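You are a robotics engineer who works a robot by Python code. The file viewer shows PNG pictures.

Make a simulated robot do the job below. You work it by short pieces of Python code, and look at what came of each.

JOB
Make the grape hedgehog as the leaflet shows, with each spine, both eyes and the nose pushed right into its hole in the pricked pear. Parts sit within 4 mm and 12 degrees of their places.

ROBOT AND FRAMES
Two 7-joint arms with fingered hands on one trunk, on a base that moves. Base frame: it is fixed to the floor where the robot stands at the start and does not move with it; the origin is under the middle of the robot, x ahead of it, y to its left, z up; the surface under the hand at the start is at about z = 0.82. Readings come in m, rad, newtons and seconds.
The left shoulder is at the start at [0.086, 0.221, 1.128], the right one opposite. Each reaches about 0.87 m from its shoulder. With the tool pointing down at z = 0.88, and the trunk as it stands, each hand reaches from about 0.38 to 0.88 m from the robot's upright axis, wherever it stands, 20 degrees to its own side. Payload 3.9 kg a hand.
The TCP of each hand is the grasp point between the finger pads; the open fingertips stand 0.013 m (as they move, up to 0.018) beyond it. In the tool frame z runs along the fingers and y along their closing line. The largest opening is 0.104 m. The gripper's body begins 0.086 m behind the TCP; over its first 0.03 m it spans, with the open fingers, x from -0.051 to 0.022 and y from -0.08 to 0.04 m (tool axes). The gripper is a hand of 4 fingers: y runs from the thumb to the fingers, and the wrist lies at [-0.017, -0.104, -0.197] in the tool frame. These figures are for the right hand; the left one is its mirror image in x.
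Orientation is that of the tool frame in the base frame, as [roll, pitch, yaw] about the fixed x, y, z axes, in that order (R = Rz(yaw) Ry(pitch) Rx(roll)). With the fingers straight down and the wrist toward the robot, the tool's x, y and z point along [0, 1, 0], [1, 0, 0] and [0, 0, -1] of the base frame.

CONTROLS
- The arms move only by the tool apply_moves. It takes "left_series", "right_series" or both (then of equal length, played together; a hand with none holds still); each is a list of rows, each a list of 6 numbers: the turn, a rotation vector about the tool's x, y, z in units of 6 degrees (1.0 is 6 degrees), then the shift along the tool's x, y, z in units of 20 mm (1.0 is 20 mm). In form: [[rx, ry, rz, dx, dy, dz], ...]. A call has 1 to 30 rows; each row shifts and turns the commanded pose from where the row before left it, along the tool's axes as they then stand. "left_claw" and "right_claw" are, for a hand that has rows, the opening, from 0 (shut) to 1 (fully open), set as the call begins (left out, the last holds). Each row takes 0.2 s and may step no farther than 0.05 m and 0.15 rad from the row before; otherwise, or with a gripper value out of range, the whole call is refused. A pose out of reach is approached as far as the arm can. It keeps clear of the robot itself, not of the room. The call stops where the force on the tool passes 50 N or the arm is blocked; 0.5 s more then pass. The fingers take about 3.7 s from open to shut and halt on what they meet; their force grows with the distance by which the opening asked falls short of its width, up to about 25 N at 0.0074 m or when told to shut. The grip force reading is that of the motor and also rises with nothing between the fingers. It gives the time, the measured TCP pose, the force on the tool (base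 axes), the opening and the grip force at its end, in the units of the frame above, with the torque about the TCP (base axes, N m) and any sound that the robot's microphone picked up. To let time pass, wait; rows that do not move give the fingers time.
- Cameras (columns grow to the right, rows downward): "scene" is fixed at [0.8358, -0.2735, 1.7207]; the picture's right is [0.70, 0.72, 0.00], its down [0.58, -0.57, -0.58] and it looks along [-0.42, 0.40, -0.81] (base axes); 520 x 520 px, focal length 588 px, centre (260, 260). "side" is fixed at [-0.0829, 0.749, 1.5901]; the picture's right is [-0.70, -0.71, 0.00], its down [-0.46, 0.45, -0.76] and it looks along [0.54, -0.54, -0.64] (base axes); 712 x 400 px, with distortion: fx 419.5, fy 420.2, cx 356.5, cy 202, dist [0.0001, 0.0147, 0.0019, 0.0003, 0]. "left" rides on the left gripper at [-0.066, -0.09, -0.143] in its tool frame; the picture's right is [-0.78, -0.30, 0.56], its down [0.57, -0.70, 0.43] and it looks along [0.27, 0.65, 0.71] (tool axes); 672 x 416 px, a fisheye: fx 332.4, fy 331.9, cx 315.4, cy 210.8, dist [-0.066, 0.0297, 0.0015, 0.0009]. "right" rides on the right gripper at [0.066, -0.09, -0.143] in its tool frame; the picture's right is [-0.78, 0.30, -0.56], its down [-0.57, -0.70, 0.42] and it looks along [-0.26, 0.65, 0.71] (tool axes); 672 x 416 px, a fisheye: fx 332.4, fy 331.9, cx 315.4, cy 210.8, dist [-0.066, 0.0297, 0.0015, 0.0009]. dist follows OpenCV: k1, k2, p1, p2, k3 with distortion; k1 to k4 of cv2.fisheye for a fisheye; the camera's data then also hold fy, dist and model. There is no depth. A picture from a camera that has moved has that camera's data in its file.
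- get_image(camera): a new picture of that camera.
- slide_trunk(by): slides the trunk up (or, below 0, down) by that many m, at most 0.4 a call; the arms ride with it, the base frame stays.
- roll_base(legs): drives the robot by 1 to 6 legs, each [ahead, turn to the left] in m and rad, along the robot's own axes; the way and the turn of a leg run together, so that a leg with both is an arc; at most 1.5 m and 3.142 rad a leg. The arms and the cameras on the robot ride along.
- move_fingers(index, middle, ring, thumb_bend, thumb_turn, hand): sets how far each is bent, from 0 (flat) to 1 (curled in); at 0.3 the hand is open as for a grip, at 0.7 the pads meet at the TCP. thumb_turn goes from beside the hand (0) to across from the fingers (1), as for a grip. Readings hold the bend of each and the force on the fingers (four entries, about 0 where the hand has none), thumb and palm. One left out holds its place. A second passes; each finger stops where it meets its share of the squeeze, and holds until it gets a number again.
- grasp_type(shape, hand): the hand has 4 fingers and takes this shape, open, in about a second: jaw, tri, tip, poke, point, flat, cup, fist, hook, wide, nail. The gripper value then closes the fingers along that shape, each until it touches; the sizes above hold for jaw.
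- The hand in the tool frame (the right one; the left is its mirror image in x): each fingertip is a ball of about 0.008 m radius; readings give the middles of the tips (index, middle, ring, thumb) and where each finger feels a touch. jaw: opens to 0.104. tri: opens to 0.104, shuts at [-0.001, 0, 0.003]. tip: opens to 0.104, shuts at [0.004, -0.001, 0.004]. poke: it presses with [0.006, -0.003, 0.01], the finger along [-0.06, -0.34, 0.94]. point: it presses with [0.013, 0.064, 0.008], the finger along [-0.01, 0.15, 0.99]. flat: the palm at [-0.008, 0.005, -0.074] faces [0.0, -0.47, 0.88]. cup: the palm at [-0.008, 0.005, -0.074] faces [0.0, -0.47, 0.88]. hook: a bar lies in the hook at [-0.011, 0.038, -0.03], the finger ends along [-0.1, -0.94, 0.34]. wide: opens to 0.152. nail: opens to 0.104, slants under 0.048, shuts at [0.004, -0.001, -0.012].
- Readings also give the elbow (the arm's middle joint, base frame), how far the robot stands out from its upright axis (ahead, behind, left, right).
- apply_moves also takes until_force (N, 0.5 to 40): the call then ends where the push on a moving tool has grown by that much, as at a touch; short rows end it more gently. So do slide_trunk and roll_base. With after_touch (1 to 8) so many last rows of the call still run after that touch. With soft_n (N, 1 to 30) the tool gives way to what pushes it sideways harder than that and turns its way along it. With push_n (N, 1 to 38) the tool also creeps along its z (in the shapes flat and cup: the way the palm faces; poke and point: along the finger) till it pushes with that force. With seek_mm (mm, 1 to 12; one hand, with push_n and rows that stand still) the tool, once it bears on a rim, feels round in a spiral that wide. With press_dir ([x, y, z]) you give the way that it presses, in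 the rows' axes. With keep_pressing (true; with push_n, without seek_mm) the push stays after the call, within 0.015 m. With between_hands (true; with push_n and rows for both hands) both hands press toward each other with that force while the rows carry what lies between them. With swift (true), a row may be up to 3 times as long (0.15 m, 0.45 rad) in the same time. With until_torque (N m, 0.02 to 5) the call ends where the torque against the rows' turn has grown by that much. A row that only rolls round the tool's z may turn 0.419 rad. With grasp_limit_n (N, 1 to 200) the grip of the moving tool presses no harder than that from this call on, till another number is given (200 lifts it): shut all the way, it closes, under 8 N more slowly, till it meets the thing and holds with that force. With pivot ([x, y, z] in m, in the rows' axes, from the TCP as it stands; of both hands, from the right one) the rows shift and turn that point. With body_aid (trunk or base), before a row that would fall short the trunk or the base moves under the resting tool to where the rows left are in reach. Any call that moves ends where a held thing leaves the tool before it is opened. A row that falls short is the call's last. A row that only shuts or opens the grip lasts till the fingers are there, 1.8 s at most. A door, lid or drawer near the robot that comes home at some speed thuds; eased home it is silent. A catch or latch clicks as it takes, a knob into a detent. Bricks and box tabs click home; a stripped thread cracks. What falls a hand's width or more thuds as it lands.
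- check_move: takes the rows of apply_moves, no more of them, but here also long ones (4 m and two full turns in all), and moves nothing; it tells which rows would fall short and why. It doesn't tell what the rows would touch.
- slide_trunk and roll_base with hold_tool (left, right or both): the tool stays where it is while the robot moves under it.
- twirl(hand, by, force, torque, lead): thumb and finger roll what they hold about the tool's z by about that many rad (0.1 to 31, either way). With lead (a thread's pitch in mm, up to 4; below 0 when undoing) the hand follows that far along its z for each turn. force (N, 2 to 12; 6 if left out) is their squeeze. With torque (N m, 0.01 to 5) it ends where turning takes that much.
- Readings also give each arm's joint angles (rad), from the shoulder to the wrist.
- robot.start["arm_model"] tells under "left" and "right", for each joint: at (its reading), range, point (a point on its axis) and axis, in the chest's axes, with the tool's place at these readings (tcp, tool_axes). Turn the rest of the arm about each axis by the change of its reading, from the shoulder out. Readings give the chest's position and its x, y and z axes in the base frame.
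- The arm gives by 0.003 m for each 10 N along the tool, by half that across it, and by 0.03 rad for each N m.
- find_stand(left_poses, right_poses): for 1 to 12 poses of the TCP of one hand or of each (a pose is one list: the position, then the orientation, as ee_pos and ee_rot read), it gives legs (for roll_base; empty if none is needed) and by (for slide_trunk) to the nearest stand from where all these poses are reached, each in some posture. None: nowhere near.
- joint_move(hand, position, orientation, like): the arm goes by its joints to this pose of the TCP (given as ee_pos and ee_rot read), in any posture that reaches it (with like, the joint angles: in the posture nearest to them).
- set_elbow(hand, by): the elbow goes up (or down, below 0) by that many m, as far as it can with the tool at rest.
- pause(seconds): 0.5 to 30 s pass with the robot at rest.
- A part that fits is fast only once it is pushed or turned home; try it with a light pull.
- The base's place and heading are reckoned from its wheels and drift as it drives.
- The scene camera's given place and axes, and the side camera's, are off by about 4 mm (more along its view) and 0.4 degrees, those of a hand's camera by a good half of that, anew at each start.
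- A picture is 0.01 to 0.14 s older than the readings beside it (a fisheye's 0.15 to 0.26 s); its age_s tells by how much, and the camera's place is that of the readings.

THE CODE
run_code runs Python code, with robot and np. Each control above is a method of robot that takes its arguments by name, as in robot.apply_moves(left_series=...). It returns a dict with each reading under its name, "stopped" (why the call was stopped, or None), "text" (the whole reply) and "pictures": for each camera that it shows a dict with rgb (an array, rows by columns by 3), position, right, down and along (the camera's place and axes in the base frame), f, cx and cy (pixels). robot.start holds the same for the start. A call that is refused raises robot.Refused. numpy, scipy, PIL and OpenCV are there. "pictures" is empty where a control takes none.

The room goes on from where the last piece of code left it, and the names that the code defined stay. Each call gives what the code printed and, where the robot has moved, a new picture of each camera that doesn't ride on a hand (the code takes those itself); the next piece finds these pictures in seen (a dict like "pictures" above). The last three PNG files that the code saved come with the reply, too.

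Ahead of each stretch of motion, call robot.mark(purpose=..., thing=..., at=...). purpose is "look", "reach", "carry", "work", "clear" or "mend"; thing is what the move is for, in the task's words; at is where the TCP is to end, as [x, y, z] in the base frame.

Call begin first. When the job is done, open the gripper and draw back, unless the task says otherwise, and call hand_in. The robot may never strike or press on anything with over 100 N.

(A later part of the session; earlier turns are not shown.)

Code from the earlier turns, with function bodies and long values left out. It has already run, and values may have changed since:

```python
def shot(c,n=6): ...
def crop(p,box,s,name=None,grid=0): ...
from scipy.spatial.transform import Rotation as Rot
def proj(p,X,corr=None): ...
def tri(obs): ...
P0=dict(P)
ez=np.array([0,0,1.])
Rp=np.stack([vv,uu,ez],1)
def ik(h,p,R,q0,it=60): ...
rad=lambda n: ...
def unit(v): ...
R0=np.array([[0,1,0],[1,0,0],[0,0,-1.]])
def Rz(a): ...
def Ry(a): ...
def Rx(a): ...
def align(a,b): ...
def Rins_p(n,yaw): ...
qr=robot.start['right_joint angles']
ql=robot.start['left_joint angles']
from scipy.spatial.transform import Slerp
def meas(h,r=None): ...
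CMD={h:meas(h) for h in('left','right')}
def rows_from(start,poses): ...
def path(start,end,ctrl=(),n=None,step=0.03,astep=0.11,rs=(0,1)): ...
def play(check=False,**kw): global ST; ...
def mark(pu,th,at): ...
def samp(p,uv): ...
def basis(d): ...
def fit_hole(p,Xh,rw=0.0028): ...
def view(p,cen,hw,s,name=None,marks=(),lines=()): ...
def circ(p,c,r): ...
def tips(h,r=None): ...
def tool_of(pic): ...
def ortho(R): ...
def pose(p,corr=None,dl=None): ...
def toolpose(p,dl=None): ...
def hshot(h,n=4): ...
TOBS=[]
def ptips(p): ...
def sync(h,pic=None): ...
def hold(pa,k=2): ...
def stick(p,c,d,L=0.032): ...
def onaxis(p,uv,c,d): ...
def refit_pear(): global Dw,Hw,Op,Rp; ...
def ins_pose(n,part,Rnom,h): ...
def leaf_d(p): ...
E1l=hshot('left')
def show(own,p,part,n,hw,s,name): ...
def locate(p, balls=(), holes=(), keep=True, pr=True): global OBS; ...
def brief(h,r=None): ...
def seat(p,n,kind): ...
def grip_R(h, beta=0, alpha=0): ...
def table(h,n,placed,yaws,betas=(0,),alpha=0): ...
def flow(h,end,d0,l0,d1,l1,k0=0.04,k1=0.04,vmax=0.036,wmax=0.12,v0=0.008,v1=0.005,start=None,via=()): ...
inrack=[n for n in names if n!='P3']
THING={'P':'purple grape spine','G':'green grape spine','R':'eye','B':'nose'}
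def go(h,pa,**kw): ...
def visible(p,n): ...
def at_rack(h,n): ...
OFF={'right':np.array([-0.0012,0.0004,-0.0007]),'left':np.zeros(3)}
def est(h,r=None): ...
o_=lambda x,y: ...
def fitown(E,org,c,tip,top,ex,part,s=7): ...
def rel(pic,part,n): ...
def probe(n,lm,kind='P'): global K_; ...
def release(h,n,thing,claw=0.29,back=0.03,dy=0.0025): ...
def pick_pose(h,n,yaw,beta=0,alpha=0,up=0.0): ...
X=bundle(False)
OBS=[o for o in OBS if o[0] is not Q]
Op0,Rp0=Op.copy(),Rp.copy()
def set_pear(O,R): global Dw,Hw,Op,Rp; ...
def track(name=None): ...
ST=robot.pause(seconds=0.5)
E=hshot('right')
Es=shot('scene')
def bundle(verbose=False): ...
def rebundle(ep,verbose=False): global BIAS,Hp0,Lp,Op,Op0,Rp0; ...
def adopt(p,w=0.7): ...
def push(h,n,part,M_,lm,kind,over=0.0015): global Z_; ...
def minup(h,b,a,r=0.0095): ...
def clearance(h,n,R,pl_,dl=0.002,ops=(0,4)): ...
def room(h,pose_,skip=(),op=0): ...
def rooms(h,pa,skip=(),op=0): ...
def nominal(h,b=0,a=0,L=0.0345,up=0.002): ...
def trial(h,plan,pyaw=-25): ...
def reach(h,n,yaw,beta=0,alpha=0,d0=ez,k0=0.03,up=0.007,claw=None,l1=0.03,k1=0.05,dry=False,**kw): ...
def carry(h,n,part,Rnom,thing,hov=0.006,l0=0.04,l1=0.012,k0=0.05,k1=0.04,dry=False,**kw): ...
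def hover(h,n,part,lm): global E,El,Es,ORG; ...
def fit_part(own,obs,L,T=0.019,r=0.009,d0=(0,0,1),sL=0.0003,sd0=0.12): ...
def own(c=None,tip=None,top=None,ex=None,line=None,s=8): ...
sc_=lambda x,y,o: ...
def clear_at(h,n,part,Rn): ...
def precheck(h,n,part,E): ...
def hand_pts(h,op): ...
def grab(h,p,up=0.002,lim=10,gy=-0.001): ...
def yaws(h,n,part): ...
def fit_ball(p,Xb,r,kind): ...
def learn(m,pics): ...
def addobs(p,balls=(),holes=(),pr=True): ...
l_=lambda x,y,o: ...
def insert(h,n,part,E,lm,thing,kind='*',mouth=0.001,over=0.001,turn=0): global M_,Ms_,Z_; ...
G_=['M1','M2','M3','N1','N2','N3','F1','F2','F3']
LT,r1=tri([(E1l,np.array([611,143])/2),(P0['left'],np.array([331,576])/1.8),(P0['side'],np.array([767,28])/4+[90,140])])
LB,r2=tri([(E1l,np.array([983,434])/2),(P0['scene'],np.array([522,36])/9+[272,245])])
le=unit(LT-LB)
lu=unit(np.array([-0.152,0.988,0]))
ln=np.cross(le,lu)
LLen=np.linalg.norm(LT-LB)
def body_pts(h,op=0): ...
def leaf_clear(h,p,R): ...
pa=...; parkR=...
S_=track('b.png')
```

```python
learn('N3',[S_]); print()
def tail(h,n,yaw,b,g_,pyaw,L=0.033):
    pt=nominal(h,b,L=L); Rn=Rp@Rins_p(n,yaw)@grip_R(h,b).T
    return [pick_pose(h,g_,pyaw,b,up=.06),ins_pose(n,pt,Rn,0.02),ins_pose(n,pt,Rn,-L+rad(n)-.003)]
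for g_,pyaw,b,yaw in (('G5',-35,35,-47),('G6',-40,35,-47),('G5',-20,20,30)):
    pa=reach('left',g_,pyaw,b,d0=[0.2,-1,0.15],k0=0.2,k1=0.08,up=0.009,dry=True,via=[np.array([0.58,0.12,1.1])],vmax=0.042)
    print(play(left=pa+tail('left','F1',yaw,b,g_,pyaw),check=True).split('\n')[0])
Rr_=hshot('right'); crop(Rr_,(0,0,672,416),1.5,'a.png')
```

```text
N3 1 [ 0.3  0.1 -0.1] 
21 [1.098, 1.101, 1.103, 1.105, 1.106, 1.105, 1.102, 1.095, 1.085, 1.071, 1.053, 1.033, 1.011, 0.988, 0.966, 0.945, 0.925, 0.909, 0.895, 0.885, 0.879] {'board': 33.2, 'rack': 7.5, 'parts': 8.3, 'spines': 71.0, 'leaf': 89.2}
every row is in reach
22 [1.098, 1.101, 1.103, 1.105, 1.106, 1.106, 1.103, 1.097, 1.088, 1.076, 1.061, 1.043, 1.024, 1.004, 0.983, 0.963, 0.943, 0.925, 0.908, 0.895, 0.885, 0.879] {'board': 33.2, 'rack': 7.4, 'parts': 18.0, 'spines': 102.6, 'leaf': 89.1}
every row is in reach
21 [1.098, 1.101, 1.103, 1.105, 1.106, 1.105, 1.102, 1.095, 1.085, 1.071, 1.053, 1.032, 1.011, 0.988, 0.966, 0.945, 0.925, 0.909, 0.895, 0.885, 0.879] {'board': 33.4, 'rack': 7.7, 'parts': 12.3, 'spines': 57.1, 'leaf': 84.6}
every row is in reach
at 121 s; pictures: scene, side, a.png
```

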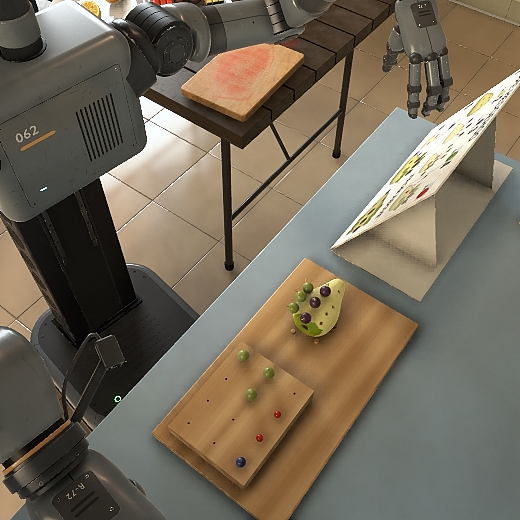

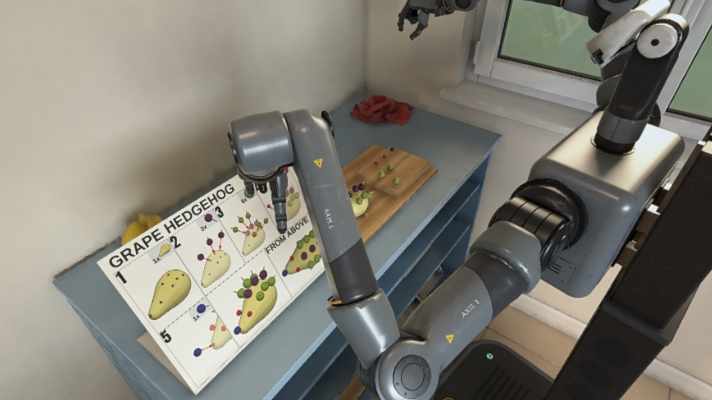

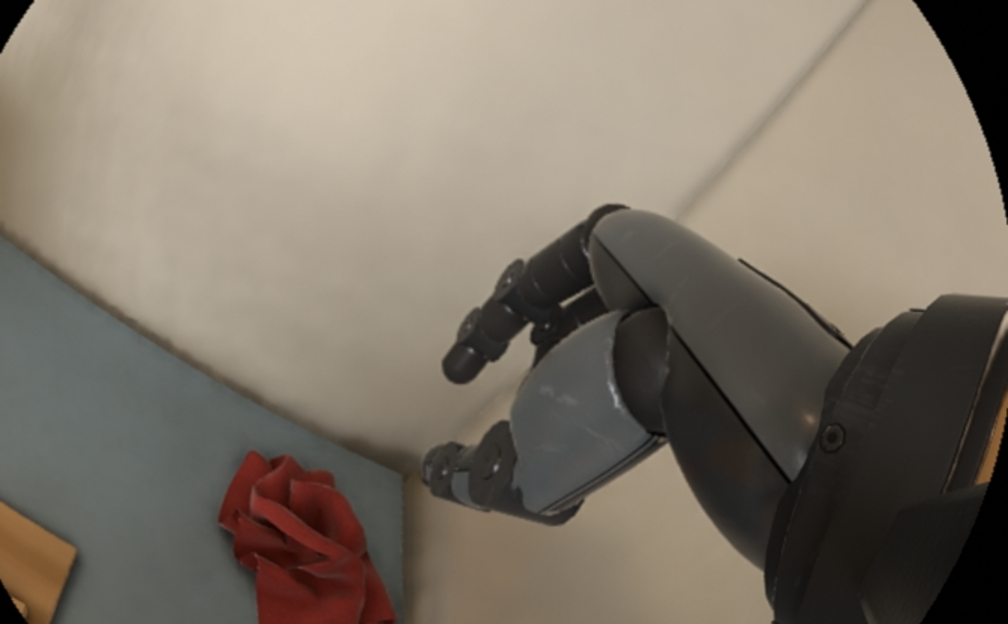

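```python
mark('reach',THING['G'],pick_pose('left','G6',-40,35)[0])
ST=robot.grasp_type(shape='tip',hand='left')
OFF['left']=np.array([-0.0005,0.0005,0.])
Q=reach('left','G6',-40,35,d0=[0.2,-1,0.15],k0=0.2,k1=0.08,up=0.010,via=[np.array([0.58,0.12,1.1])],vmax=0.042,claw=0.31)
T=ptips(Q); view(Q,proj(Q,(T[0]+T[1])/2)[0],70,7,'a.png',lines=[(circ(Q,t,.007),'red') for t in T]+[(circ(Q,X['G6'],.0095),'cyan')])
crop(Q,(0,0,672,416),1.8,'b.png'); Qs=shot('scene'); view(Qs,proj(Qs,X['G6'])[0],35,12,'c.png',lines=[(circ(Qs,t,.007),'red') for t in T])
print(ST['left_joint angles'])
```

```text
22 [1.099, 1.101, 1.103, 1.105, 1.106, 1.106, 1.103, 1.097, 1.088, 1.076, 1.062, 1.044, 1.025, 1.005, 0.984, 0.964, 0.944, 0.926, 0.909, 0.896, 0.886, 0.88] {'board': 34.2, 'rack': 8.4, 'parts': 18.1, 'spines': 103.1, 'leaf': 89.4}
left t 127.4 stop None pos [ 0.5742 -0.0357  0.8849] err(tool) mm [-0.2  0.5 -0.3] rot [-0.   0.   0.2] Ftool [-0.5 -0.1  0.2] w 0.0303 gf 0.1 [0.0, 0.0, 0.0, 0.0, 0.0, 0.0] tips [-0.0088, 0.0224, 0.0037] [-0.0003, -0.0253, 0.0025]
G1 [ 1.15 -0.77] 9.39 0.49 | G6 [0.42 0.01] 9.29 0.81 | R2 [-0.49  0.02] 5.13 1.0 | B [0.28 0.08] 7.1 0.58 | 
dl [ 0.2  0.4 -0.2  0.4 -0.3  0.2]
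part in tool - GC (mm) [-5.5 -4.5  8.8]
a.png origin 237 180 scale 5
a.png origin 259 203 scale 7
c.png origin 216 359 scale 12
[1.295, 0.468, -1.485, 1.806, 0.379, -1.686, 1.162]
at 127 s; pictures: scene, side, a.png, b.png, c.png
```

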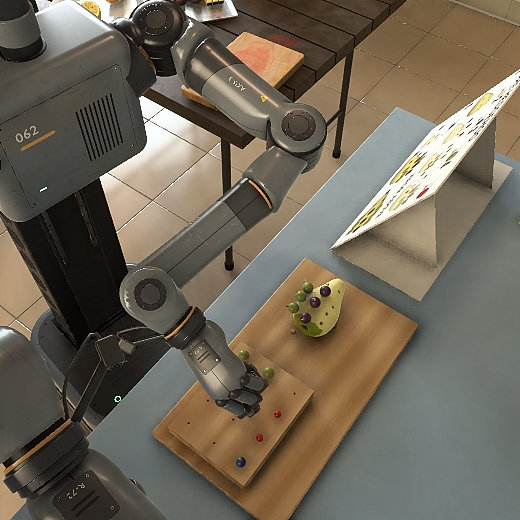

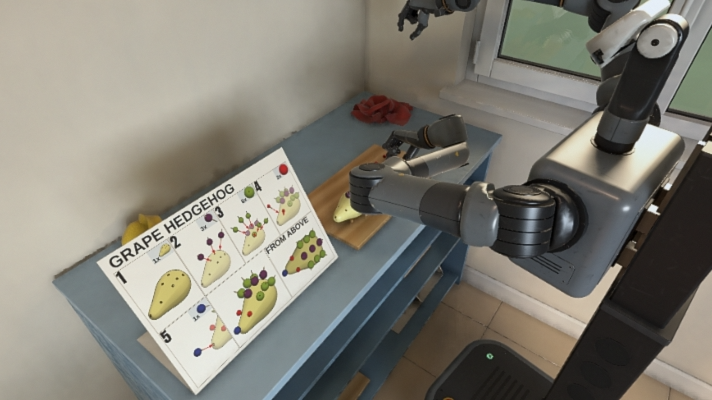

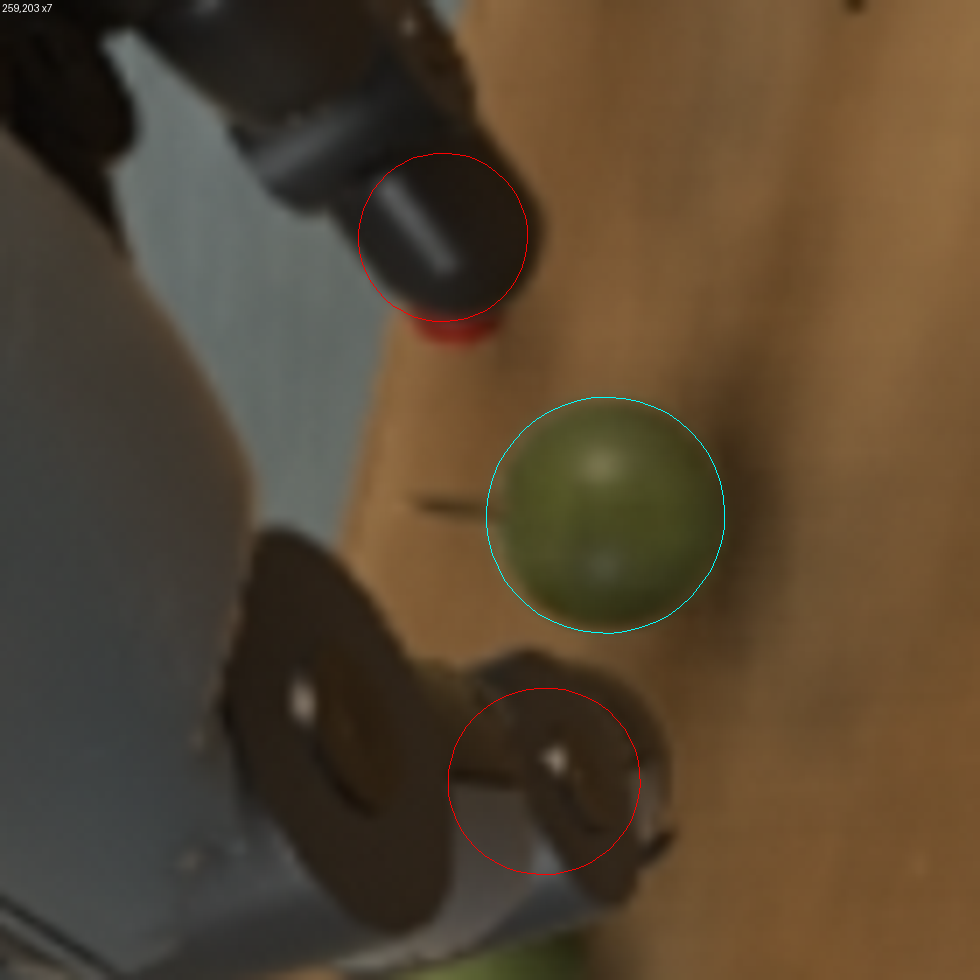

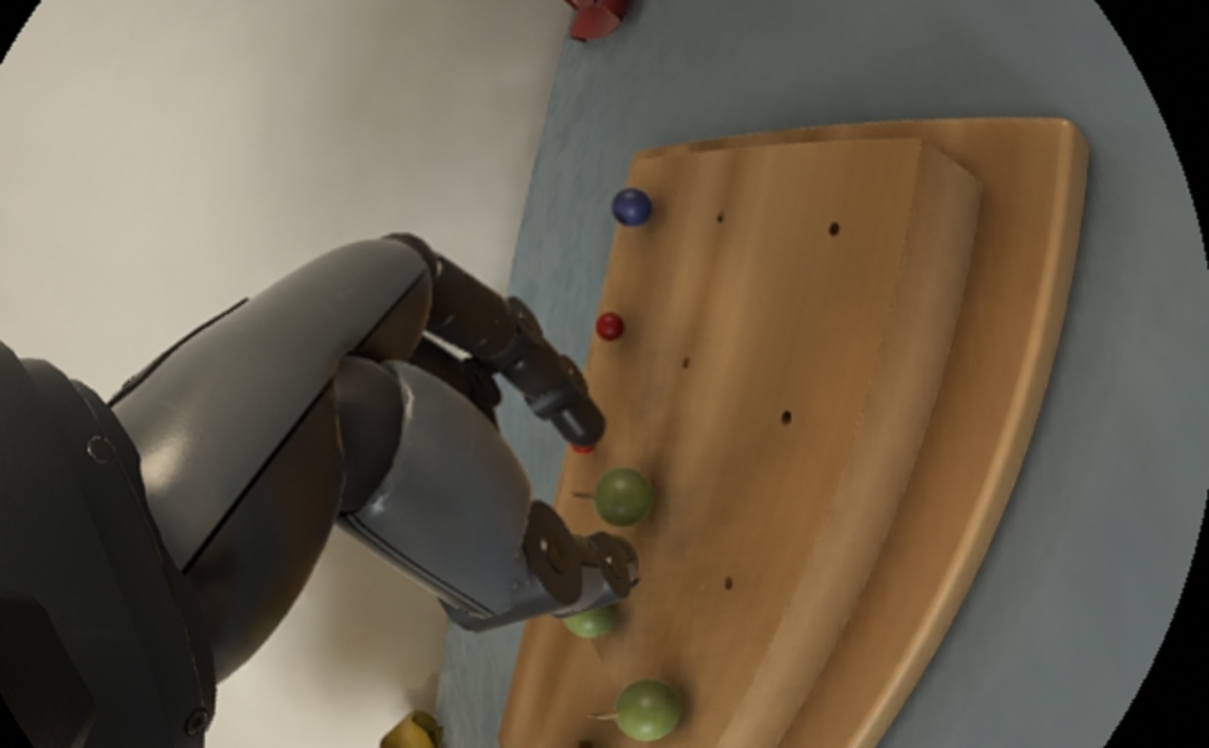

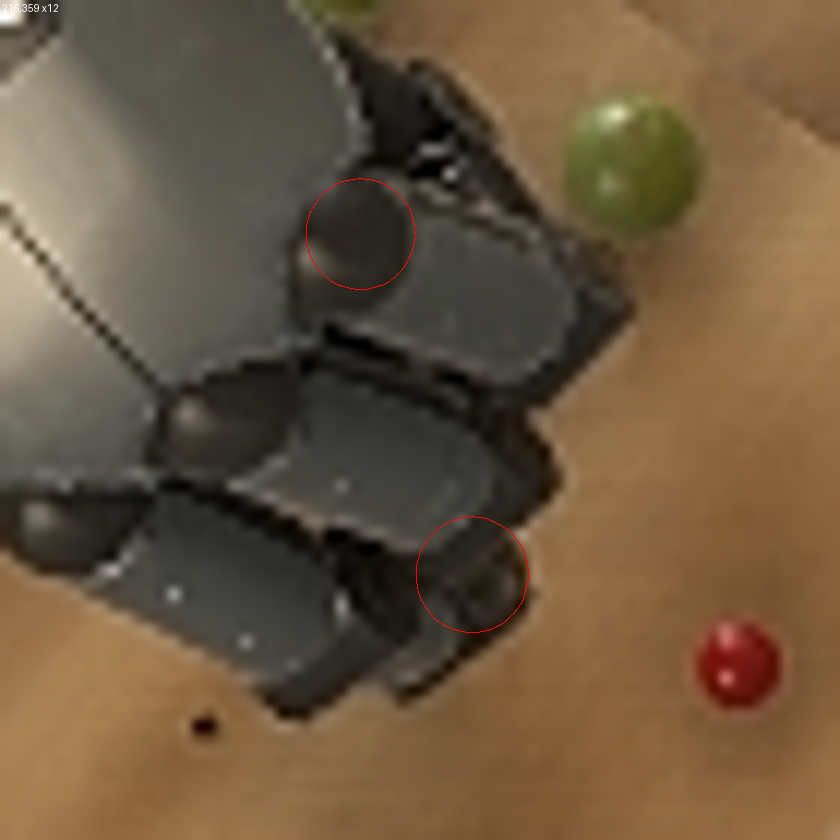

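```python
def rackholes(p,ns):
    for n in ns:
        k='h'+n
        if k not in X: X[k]=np.array([*X[n][:2],X['G1'][2]-0.0098])
        uv,q=fit_hole(p,X[k]); print(k,(uv-proj(p,X[k])[0]).round(2),round(q,2),end=' | ')
        if q<0.7: OBS.append((p,k,uv,0.3))
    print()
rackholes(Q,['G2','G3','G4','P1','P2']); rackholes(S_,['G2','G3','G4','P1','P2','P3'])
for n in('G1','B'):
    o=fit_ball(Q,X[n],rad(n),'*'); print(n,o,proj(Q,X[n])); OBS.append((Q,n,o[0],0.4))
TOBS.append((Q,Q,np.array(ST['left_fingertips'][0]),np.array([460,241])/7+[259,203],0.7))
set_pear(Op0,Rp0); rebundle(2); S_=track()
print({k:X[k].round(4) for k in X if k[0]=='h'},X['G6'],X['R1'],X['B'])
Q=at_rack('left','G6'); OBS=[o for o in OBS if o[0] is not Q]; adopt(Q)
T=ptips(Q); view(Q,proj(Q,(T[0]+T[1])/2)[0],70,7,'a.png',lines=[(circ(Q,t,.007),'red') for t in T]+[(circ(Q,X['G6'],.0095),'cyan')])
```

```text
hG2 [-0.39  0.21] 0.46 | hG3 [-0.71 -0.28] 0.16 | hG4 [-1.23  1.44] 0.23 | hP1 [-0.69  0.69] 0.52 | hP2 [-0.89  1.7 ] 0.37 | 
hG2 [0.12 0.01] 0.09 | hG3 [ 0.06 -0.09] 0.09 | hG4 [ 0.02 -0.08] 0.09 | hP1 [-0.03 -0.1 ] 0.09 | hP2 [-0.08 -0.22] 0.08 | hP3 [0.04 0.17] 0.11 | 
G1 (array([359.9819, 395.2606]), np.float64(0.009266254097306885), np.float64(0.8444444444444444)) [[358.8559 395.4781]]
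B (array([351.188 , 115.4387]), np.float64(0.007141461868493841), np.float64(1.0)) [[350.7013 115.2951]]
rms 0.55 {'scene': array([ 1.2,  1.2, -0.8, -0.5, -0.7, -5.5]), 'side': array([ 3.1, -1.4,  0.4, -1.1, -0. , -0.1]), 'left': array([-1.2,  1.8,  0.9, -1.2,  0.5,  0.5]), 'right': array([ 1.4, -0.7, -0.2,  0.4, -0.2, -1.8])} sd [1.8 1.8 1.4 0.5 0.5 0.9 1.6 1.4 1.3 0.3 0.4 0.7] {1: array([-0.0009,  0.0043, -0.0104]), 2: array([-0.0008,  0.0043, -0.0095])}
shift {'G1': array([-0.1,  0.1,  0.3]), 'B': array([-0.1, -0.1,  0.2]), 'M1': array([0. , 0.3, 0.2])}
pear [0.5411 0.1351 0.833  8.7135] max res mm 0.6195776714199575
pear moved [0.9 3.9 1.1] ['F1', 'F2', 'F3', 'EF'] 0.2
{'hG2': array([ 0.5238, -0.0439,  0.8602]), 'hG3': array([ 0.5308, -0.0888,  0.8605]), 'hG4': array([ 0.5377, -0.1327,  0.8605]), 'hP1': array([ 0.58  , -0.0806,  0.8606]), 'hP2': array([ 0.587 , -0.1246,  0.8605]), 'hP3': array([0.6155, 0.0158, 0.8598])} [ 0.5731 -0.0363  0.8698] [ 0.6225 -0.0285  0.8655] [ 0.6365 -0.1172  0.8678]
G1 [ 0.55 -0.28] 9.44 0.46 | G6 [ 0.05 -0.07] 9.31 0.89 | R2 [-0.15  0.09] 5.13 1.0 | B [ 0.02 -0.03] 7.16 0.65 | 
dl [ 0.   0.1 -0.1 -0.3 -0.1 -0.4]
part in tool - GC (mm) [-4.8 -3.9  8.2]
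a.png origin 239 181 scale 5
a.png origin 261 204 scale 7
at 127 s; pictures: a.png
```

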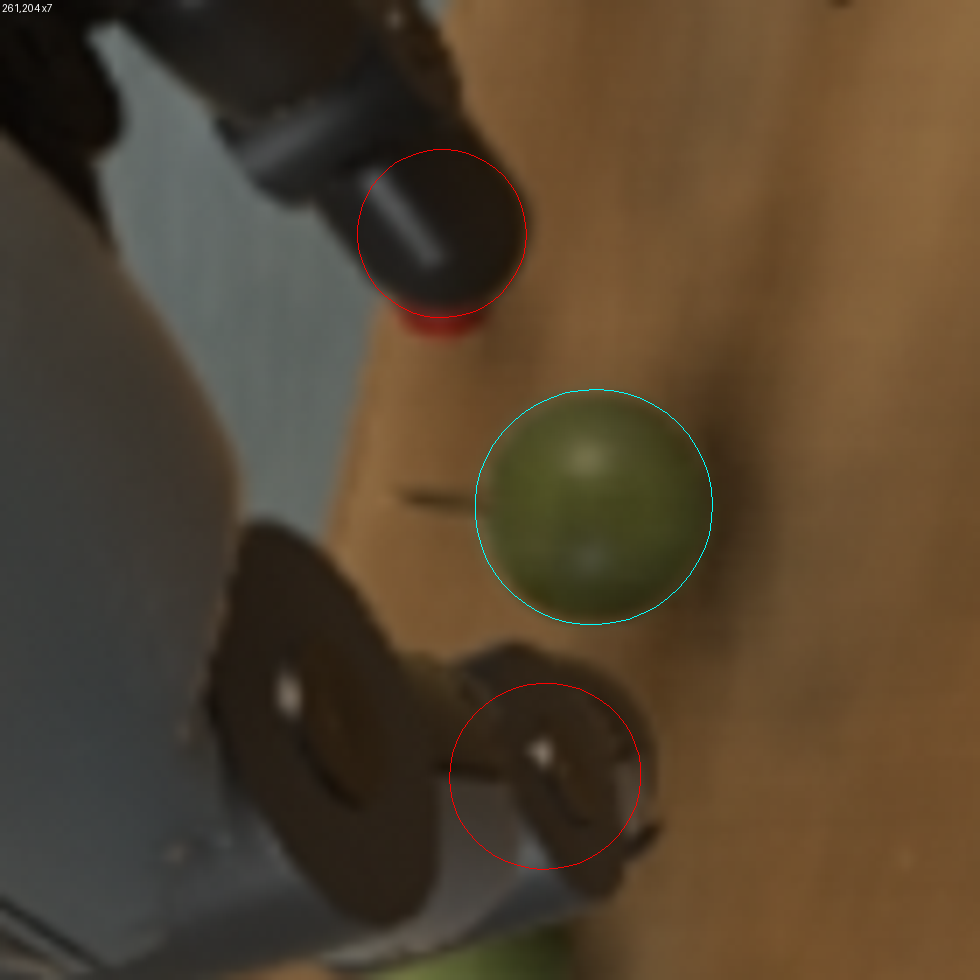

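```python
print(minup('left',35,0))
c_,d_=grab('left',Q,up=0.0018,gy=-0.001); part=(c_+d_*0.0015,d_,0.033); inrack.remove('G6')
Rn=Rp@Rins_p('F1',-48)@grip_R('left',35).T
carry('left','F1',part,Rn,THING['G'],k0=0.06,k1=0.035,l0=0.045,l1=0.008,via=[np.array([0.61,0.1,0.96])])
hover('left','F1',part,['F1','F2','F3','cM1','cM2'])
```

```text
0.0015233117314630475
left t 128.1 stop None pos [ 0.5733 -0.035   0.8776] err(tool) mm [ 0.6 -0.4 -0.8] rot [0. 0. 0.] Ftool [-0.4  0.1 -0.9] w 0.0302 gf 0.0 [0.0, 0.0, 0.1, 0.0, 0.7, 0.1] tips [-0.0088, 0.0224, 0.0037] [-0.0003, -0.0253, 0.0025]
   ['left_touch: [-, -, -, [-0.0038, -0.0283, 0.0127]]']
left t 129.8 stop None pos [ 0.5737 -0.0351  0.8773] err(tool) mm [ 0.4  0.  -0.5] rot [0.1 0.  0. ] Ftool [ 0.1  0.2 -0.4] w 0.0135 gf 10.0 [10.0, 0.1, 0.0, 0.0, 9.2, 0.1] tips [-0.0081, 0.013, 0.0041] [0.0012, -0.0149, 0.0028]
   ['left_touch: [[-0.0066, 0.0084, 0.0056], -, -, [-0.0001, -0.0099, 0.0039]]']
16 tip z [0.844, 0.856, 0.872, 0.892, 0.91, 0.919, 0.924, 0.925, 0.924, 0.922, 0.919, 0.915, 0.91, 0.902, 0.895, 0.891] pear [58, 45, 37, 32, 29, 23, 14, 7] tip-spines 20.9 {'board': 45.8, 'rack': 19.7, 'parts': 22.0, 'spines': 27.4, 'leaf': 29.7}
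left t 133.5 stop None pos [0.5858 0.1836 0.9166] err(tool) mm [ 0.4 -1.4  1.3] rot [-0.4  0.  -0.2] Ftool [-0.1 -0.   0.1] w 0.0137 gf 9.9 [9.8, 0.0, 0.1, 0.1, 9.7, 0.1] tips [-0.0081, 0.013, 0.0041] [-0.0004, -0.015, 0.0029]
   ['left_touch: [[-0.0059, 0.0081, 0.005], -, -, [-0.0001, -0.0094, 0.0041]]']
cM1 [-0.24  1.06] 9.23 0.84 | cM2 [-0.06  0.42] 9.26 0.93 | F1 [ 0.13 -0.07] 0.35 | F2 [-0.1  -0.34] 0.3 | F3 [-2.91 -5.65] 0.73 | 
dl [ 0.1  0.   0.1 -0.2 -1.2 -0.2]
tip height mm 4.1 lateral(tool) [ 0.3 -0.5  0.1] angle 0.4
a.png origin 298 211 scale 8
at 134 s; pictures: scene, side, a.png, b.png
```

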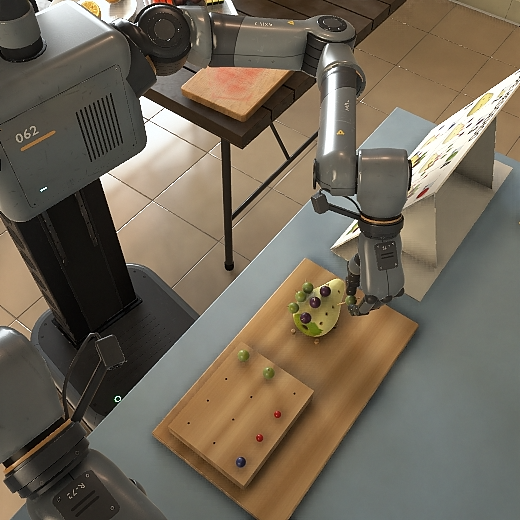

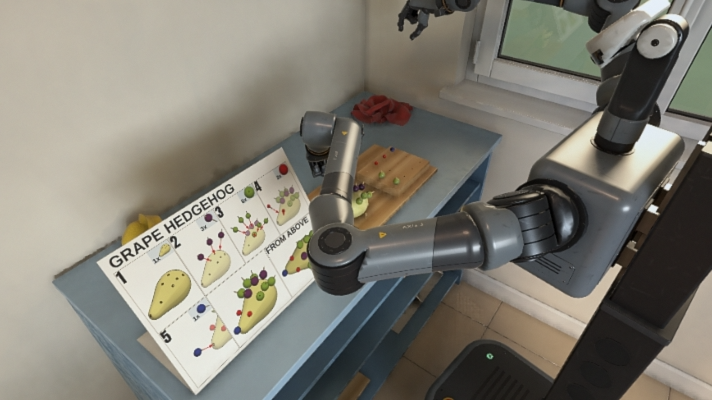

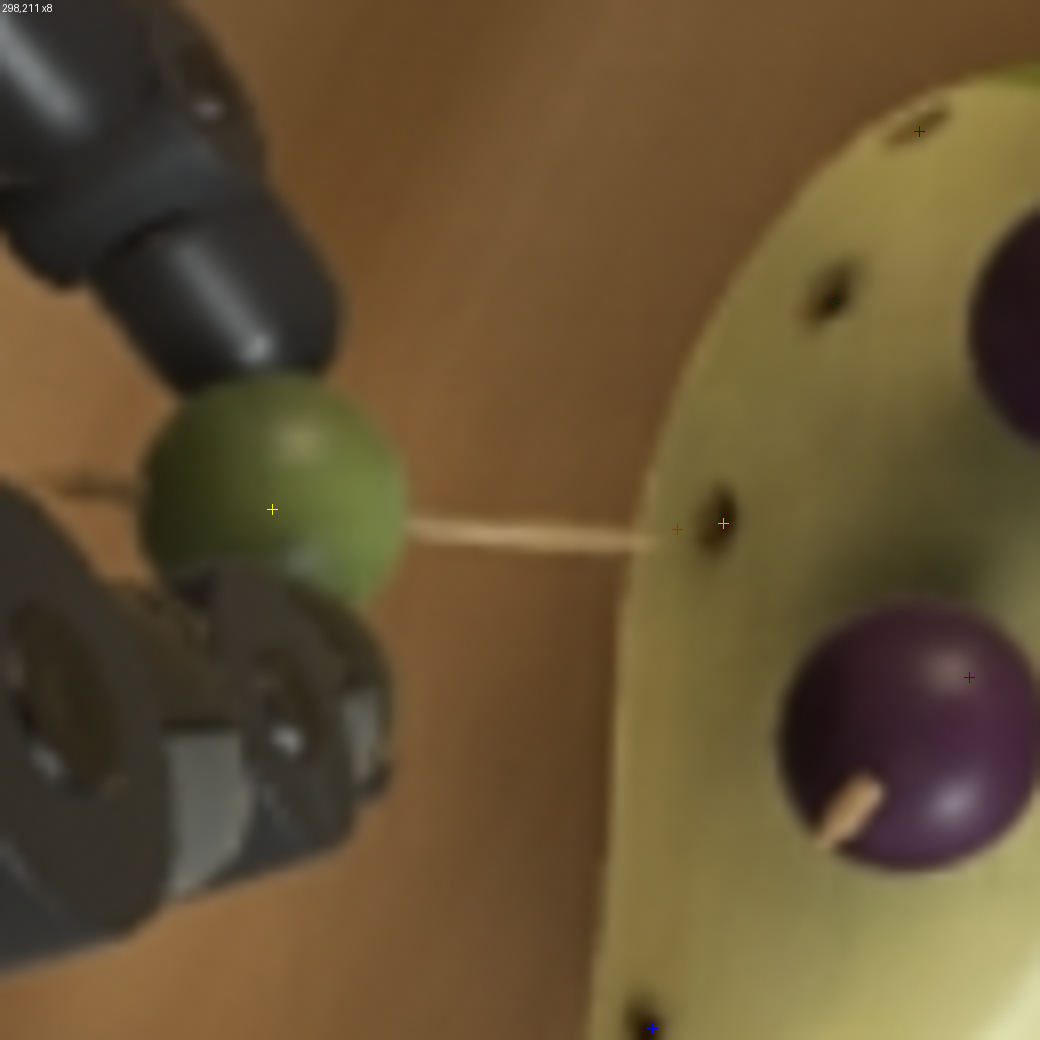

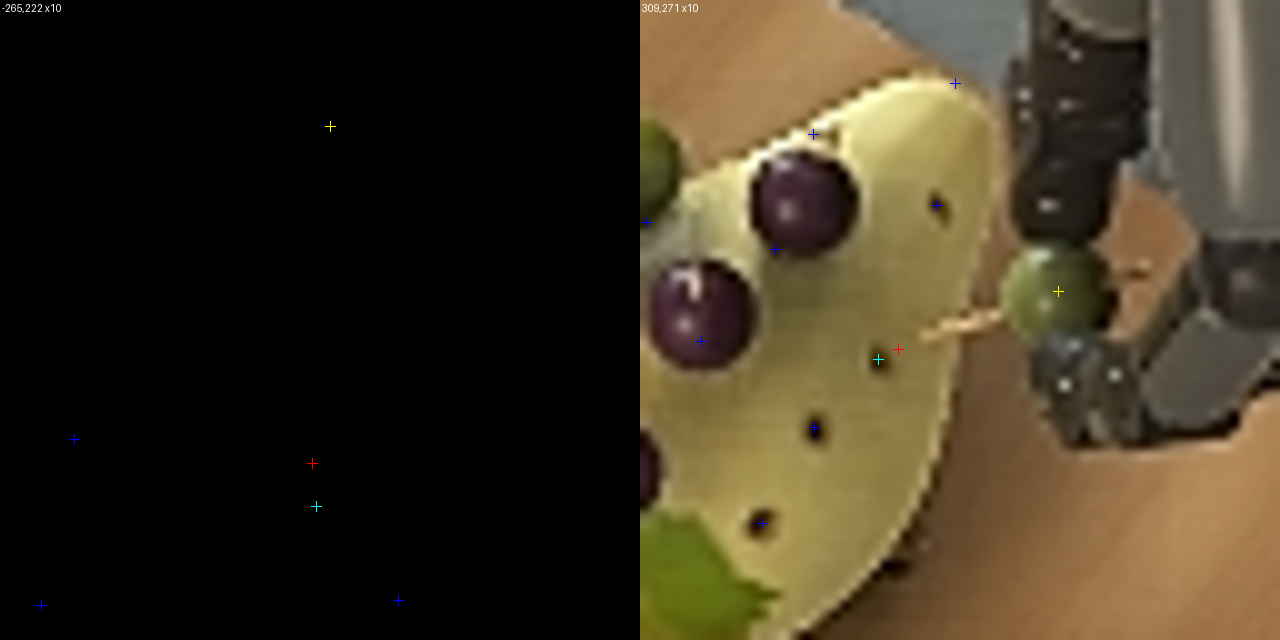

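```python
def hover(h,n,part,lm):
    global E,Es,Ed,ORG,OS,OD
    E=hshot(h); Es=shot('scene',4); Ed=shot('side',4); locate(E,[],lm,keep=False); rel(E,part,n)
    tp,tR=toolpose(E); w=tp+tR@(part[0]+part[1]*part[2]*.6); ORG=(proj(E,w)[0]-65).astype(int); OS=(proj(Es,w)[0]-25).astype(int); OD=(proj(Ed,w)[0]-20).astype(int)
    show(E,E,part,n,65,8,'a.png'); show(E,Es,part,n,25,16,'b.png')
def sce(c=None,*lines,sg=.25):
    return ([(Es,'c',np.array(c)/16+OS,sg)] if c else [])+[(Es,'line',np.array(l)/16+OS,.25) for l in lines]
o2=[309,271]
locate(E,[],['F1','F2','EF','cM1','cM2'],keep=False)
ob=own((273,511),None,None,None,(620,542))+own(line=(85,487))+[(Es,'c',sc_(1059,296,o2),.25),(Es,'line',sc_(925,335,o2),.25),(Es,'line',sc_(1138,273,o2),.4)]
part=fit_part(E,ob,0.033,d0=part[1],sd0=0.07); rel(E,part,'F1'); yaws('left','F1',part)
show(E,E,part,'F1',55,9,'a.png'); show(E,Es,part,'F1',25,16,'b.png')
```

```text
cM1 [-0.09  1.01] 9.22 0.84 | cM2 [0.05 0.43] 9.24 0.93 | F1 [ 0.28 -0.09] 0.35 | F2 [ 0.04 -0.33] 0.3 | EF [-0.47  0.  ] 0.25 | 
dl [-0.   0.1  0.3 -0.2 -1.2 -0.5]
c [-4.1 -0.8  5.3] mid [-4.2 -1.   3.5] d [-0.546 -0.202  0.813] L 33.0 tip [-22.1  -7.5  32.1] res [ 0.1 -1.   0.4  0.9 -0.  -0.3 -0.   0.3  0.1  0.1  0.9  0.4 -0.3  0.7 -0. ]
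tip height mm 3.7 lateral(tool) [ 1.  -1.8  0.3] angle 2.8
{-10: 4.9, -5: 3.2, 0: 1.5, 5: -0.1, 10: -1.5}
a.png origin 308 222 scale 9
b.png origin 316 278 scale 16
at 134 s; pictures: a.png, b.png
```

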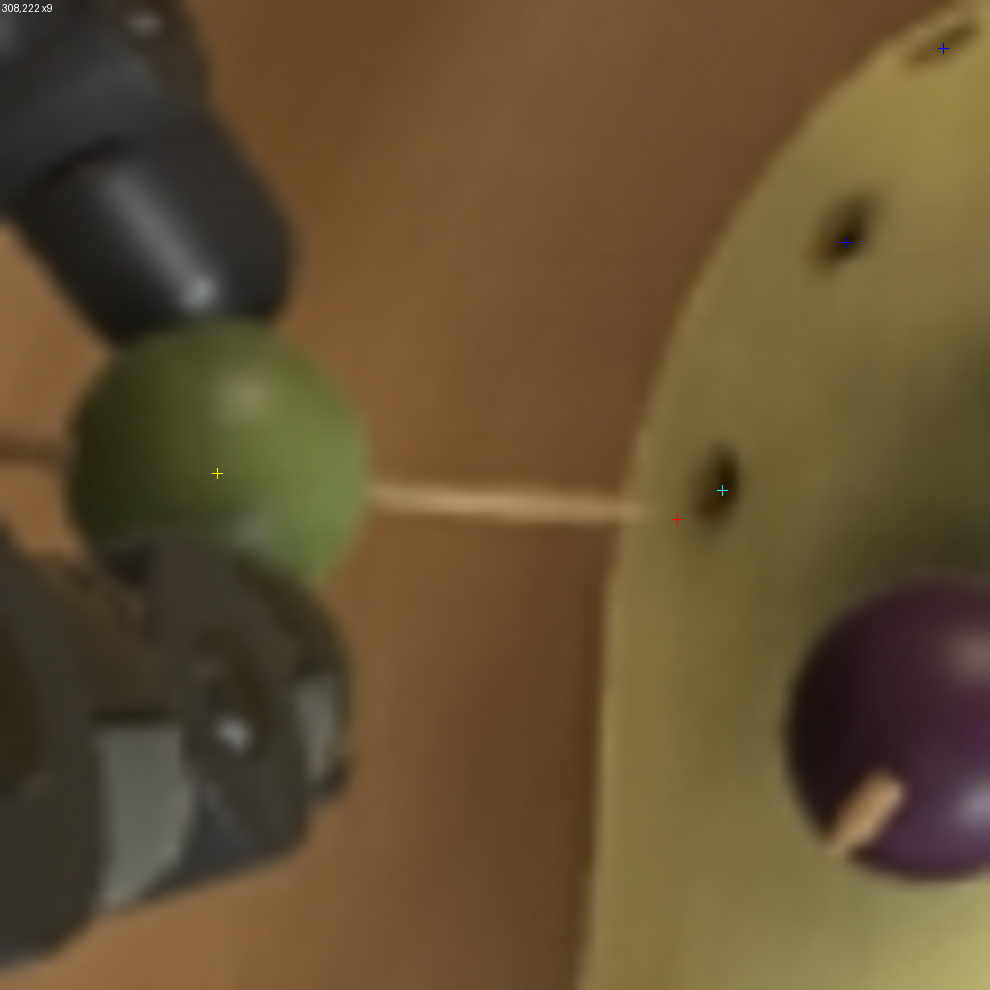

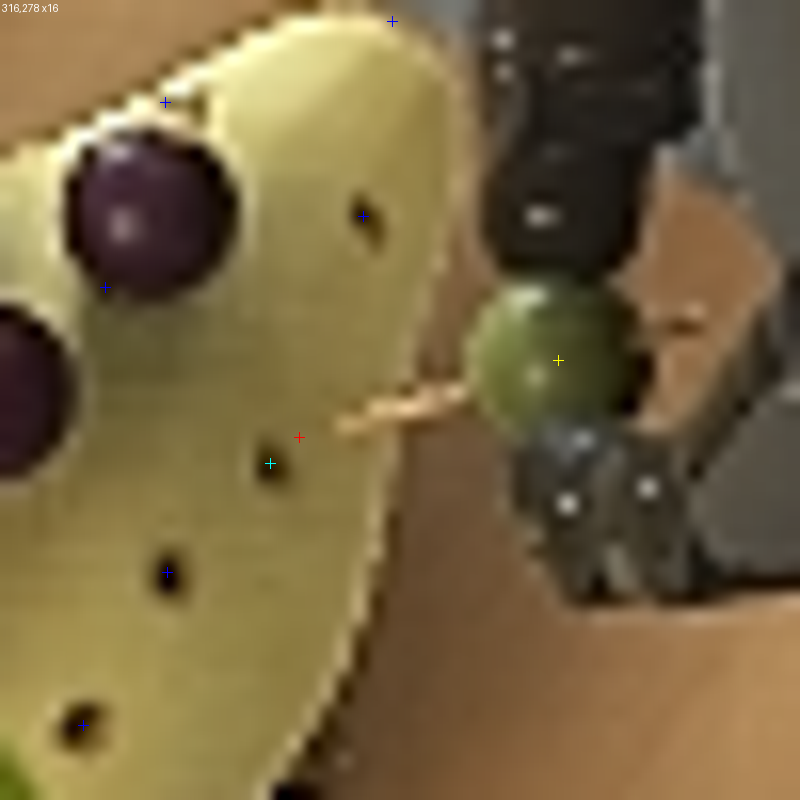

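```python
def enter(h,n,part,E,lm,thing,mouth=0.001,turn=0,deep=-0.005):
    global M_,Ms_
    sync(h,E); Rn=Rot.from_rotvec(Dw[n]*np.radians(turn)).as_matrix()@CMD[h][1]; depth=part[2]-rad(n)-0.0005
    ch=[ins_pose(n,part,Rn,z) for z in(mouth,-0.01,-depth-.002)]; print(rooms(h,ch))
    t=play(**{h:ch},check=True).split('\n')[0]; assert t.startswith('every'),t
    adopt(E); mark('work',thing,ins_pose(n,part,Rn,-depth)[0])
    pe,Re=ins_pose(n,part,Rn,mouth); tl=part[0]+part[1]*part[2]; t0=CMD[h][0]+CMD[h][1]@tl; t1=pe+Re@tl; sl=Slerp([0,1],Rot.from_matrix([CMD[h][1],Re]))
    k=max(2,int(np.ceil(Rot.from_matrix(CMD[h][1].T@Re).magnitude()/0.07)))
    pa=[(t0+(t1-t0)*u-sl(u).as_matrix()@tl,sl(u).as_matrix()) for u in np.arange(1,k+1)/k]
    play(**{h:hold(pa,2)})
    M_=hshot(h); locate(M_,[],lm,keep=False); h1,lat=rel(M_,part,n); show(M_,M_,part,n,55,7,'c.png')
    assert lat<0.0015 and h1>-0.003
    sync(h,M_); Rn=CMD[h][1]
    play(**{h:hold([ins_pose(n,part,Rn,z) for z in (-0.0005,deep/2,deep)],2)},until_force=3.5)
    M_=hshot(h); locate(M_,[],lm,keep=False); rel(M_,part,n); show(M_,M_,part,n,55,8,'a.png'); Ms_=shot('scene',3); show(M_,Ms_,part,n,25,16,'b.png')
lm=['F2','EF','cM1','cM2']
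enter('left','F1',part,E,lm,THING['G'],turn=-5)
```

```text
{'board': 47.9, 'rack': 112.7, 'parts': 129.1, 'spines': 3.7, 'leaf': 25.9}
left t 134.5 stop None pos [0.5836 0.1801 0.916 ] err(tool) mm [-0.7  0.  -1. ] rot [ 0.3 -0.1  0.1] Ftool [ 0.2 -0.  -0.1] w 0.0137 gf 9.7 [9.8, 0.1, 0.0, 0.1, 9.7, 0.0] tips [-0.0081, 0.013, 0.0041] [-0.0004, -0.015, 0.0029]
   ['left_touch: [[-0.0062, 0.0079, 0.0055], -, -, [-0.0014, -0.0107, 0.0042]]']
cM1 [-0.01  0.84] 9.15 0.94 | cM2 [0.09 0.45] 9.25 0.88 | F2 [ 0.05 -0.43] 0.37 | EF [-0.13 -0.19] 0.29 | 
dl [ 0.1  0.1  0.1 -0.8  0.5 -0.4]
tip height mm 0.9 lateral(tool) [-0.6 -1.1 -0.7] angle 0.3
c.png origin 308 222 scale 7
left t 135.6 stop None pos [0.5823 0.1779 0.9109] err(tool) mm [ 0.7  1.6 -0.5] rot [ 0.3 -0.2  0.1] Ftool [ 0.3 -0.6 -0.2] w 0.0138 gf 10.2 [9.5, 0.1, 0.0, 0.0, 10.1, 0.1] tips [-0.0081, 0.013, 0.0041] [-0.0004, -0.015, 0.0029]
   ['left_touch: [[-0.0063, 0.0085, 0.0044], -, -, [-0.0009, -0.0098, 0.0044]]']
cM1 [0.11 0.8 ] 9.21 0.88 | cM2 [0.15 0.34] 9.26 0.9 | F2 [-0.06 -0.3 ] 0.41 | EF [-0.08 -0.21] 0.24 | 
dl [ 0.1  0.1  0.1 -0.9  0.3 -0.3]
tip height mm -4.4 lateral(tool) [0.3 0.4 0.3] angle 0.4
a.png origin 308 222 scale 8
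b.png origin 312 280 scale 16
at 136 s; pictures: scene, side, c.png, a.png, b.png
```

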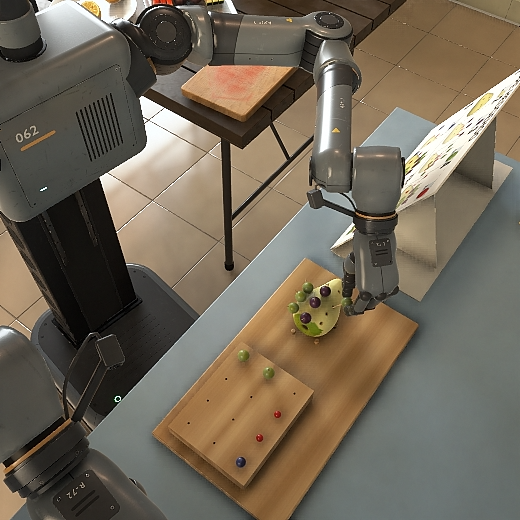

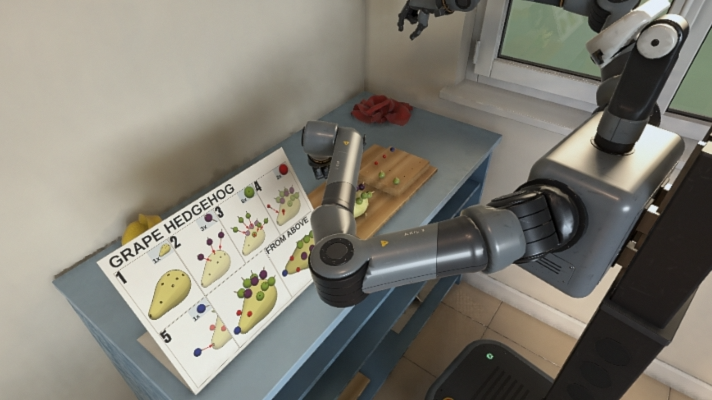

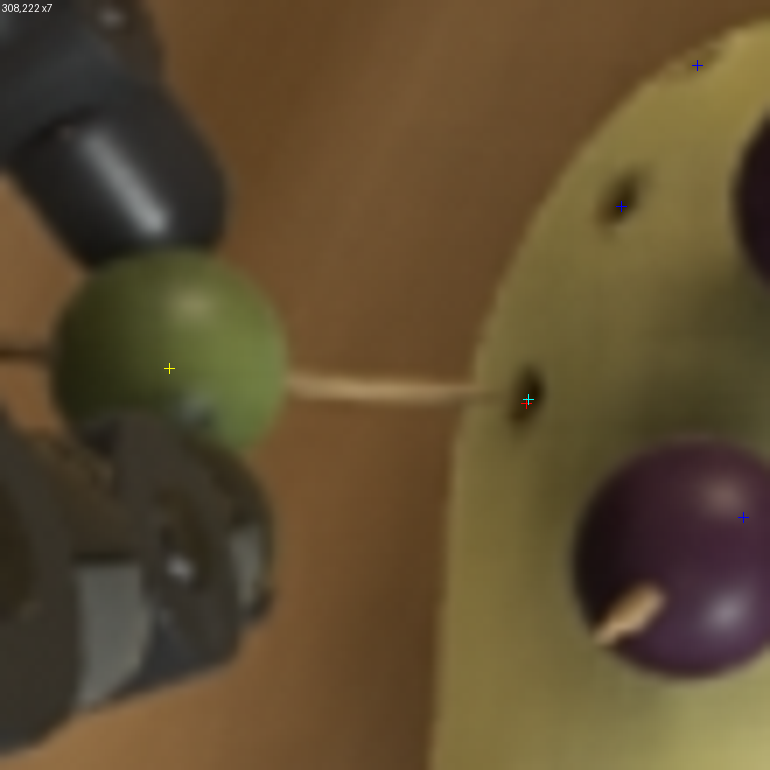

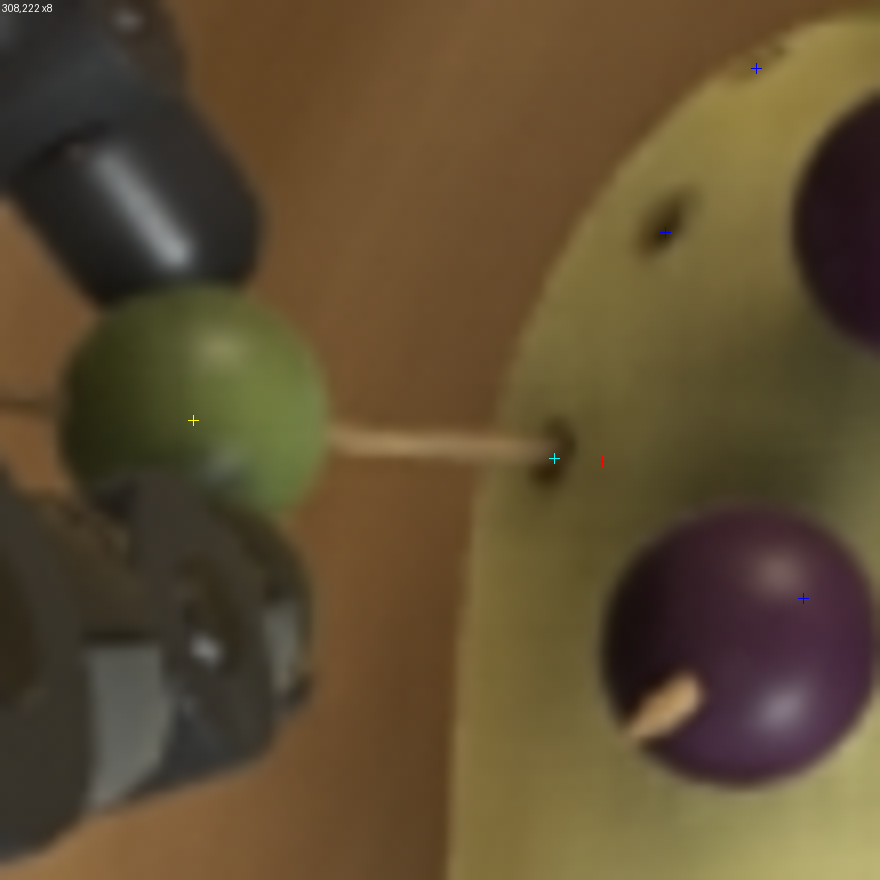

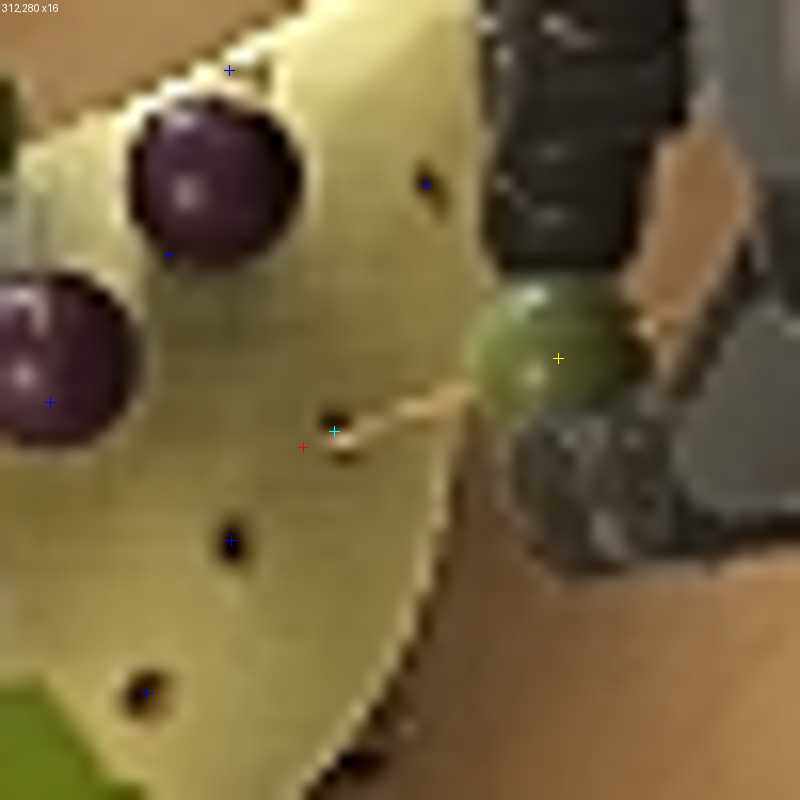

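```python
def push(h,n,part,M_,lm,kind='*',over=0.001):
    global Z_
    sync(h,M_); Rn=CMD[h][1]; depth=part[2]-rad(n)-0.0005; h0=rel(M_,part,n)[0]
    zs=[z for z in (-0.001,-0.004,-0.009,-0.014,-0.019) if h0-0.001>z>-depth+0.003]+[-depth+0.002,-depth,-depth-over]
    play(**{h:hold([ins_pose(n,part,Rn,z) for z in zs],2)},until_force=4)
    Z_=hshot(h); Z_['dl']=M_['dl'].copy(); locate(Z_,[],lm,keep=False); rel(Z_,part,n); seat(Z_,n,kind); show(Z_,Z_,part,n,75,7,'b.png')
push('left','F1',part,M_,lm)
```

```text
tip height mm -4.4 lateral(tool) [0.3 0.4 0.3] angle 0.4
left t 137.4 stop None pos [0.5708 0.1688 0.8972] err(tool) mm [-0.3  1.2  0. ] rot [-0.4  0.1 -0.2] Ftool [-0.1  0.5 -1.2] w 0.0136 gf 10.2 [9.8, 0.1, 0.0, 0.1, 9.7, 0.0] tips [-0.0081, 0.013, 0.0041] [-0.0004, -0.015, 0.0029]
   ['left_touch: [[-0.0057, 0.0073, 0.0046], -, -, [-0.0004, -0.0102, 0.0045]]']
cM1 [-0.1   0.89] 9.25 0.69 | cM2 [0.54 0.72] 9.25 0.92 | F2 [ 0.23 -0.19] 0.59 | EF [-0.47 -0.62] 0.34 | 
dl [-0.   0.2  0.4 -0.6  0.5  0. ]
tip height mm -24.0 lateral(tool) [-0.1  0.7  0.1] angle 0.5
left F1 centre above hole mm 8.9 off axis 0.6 r 9.4 q 0.59
b.png origin 288 202 scale 7
at 137 s; pictures: scene, side, b.png
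```

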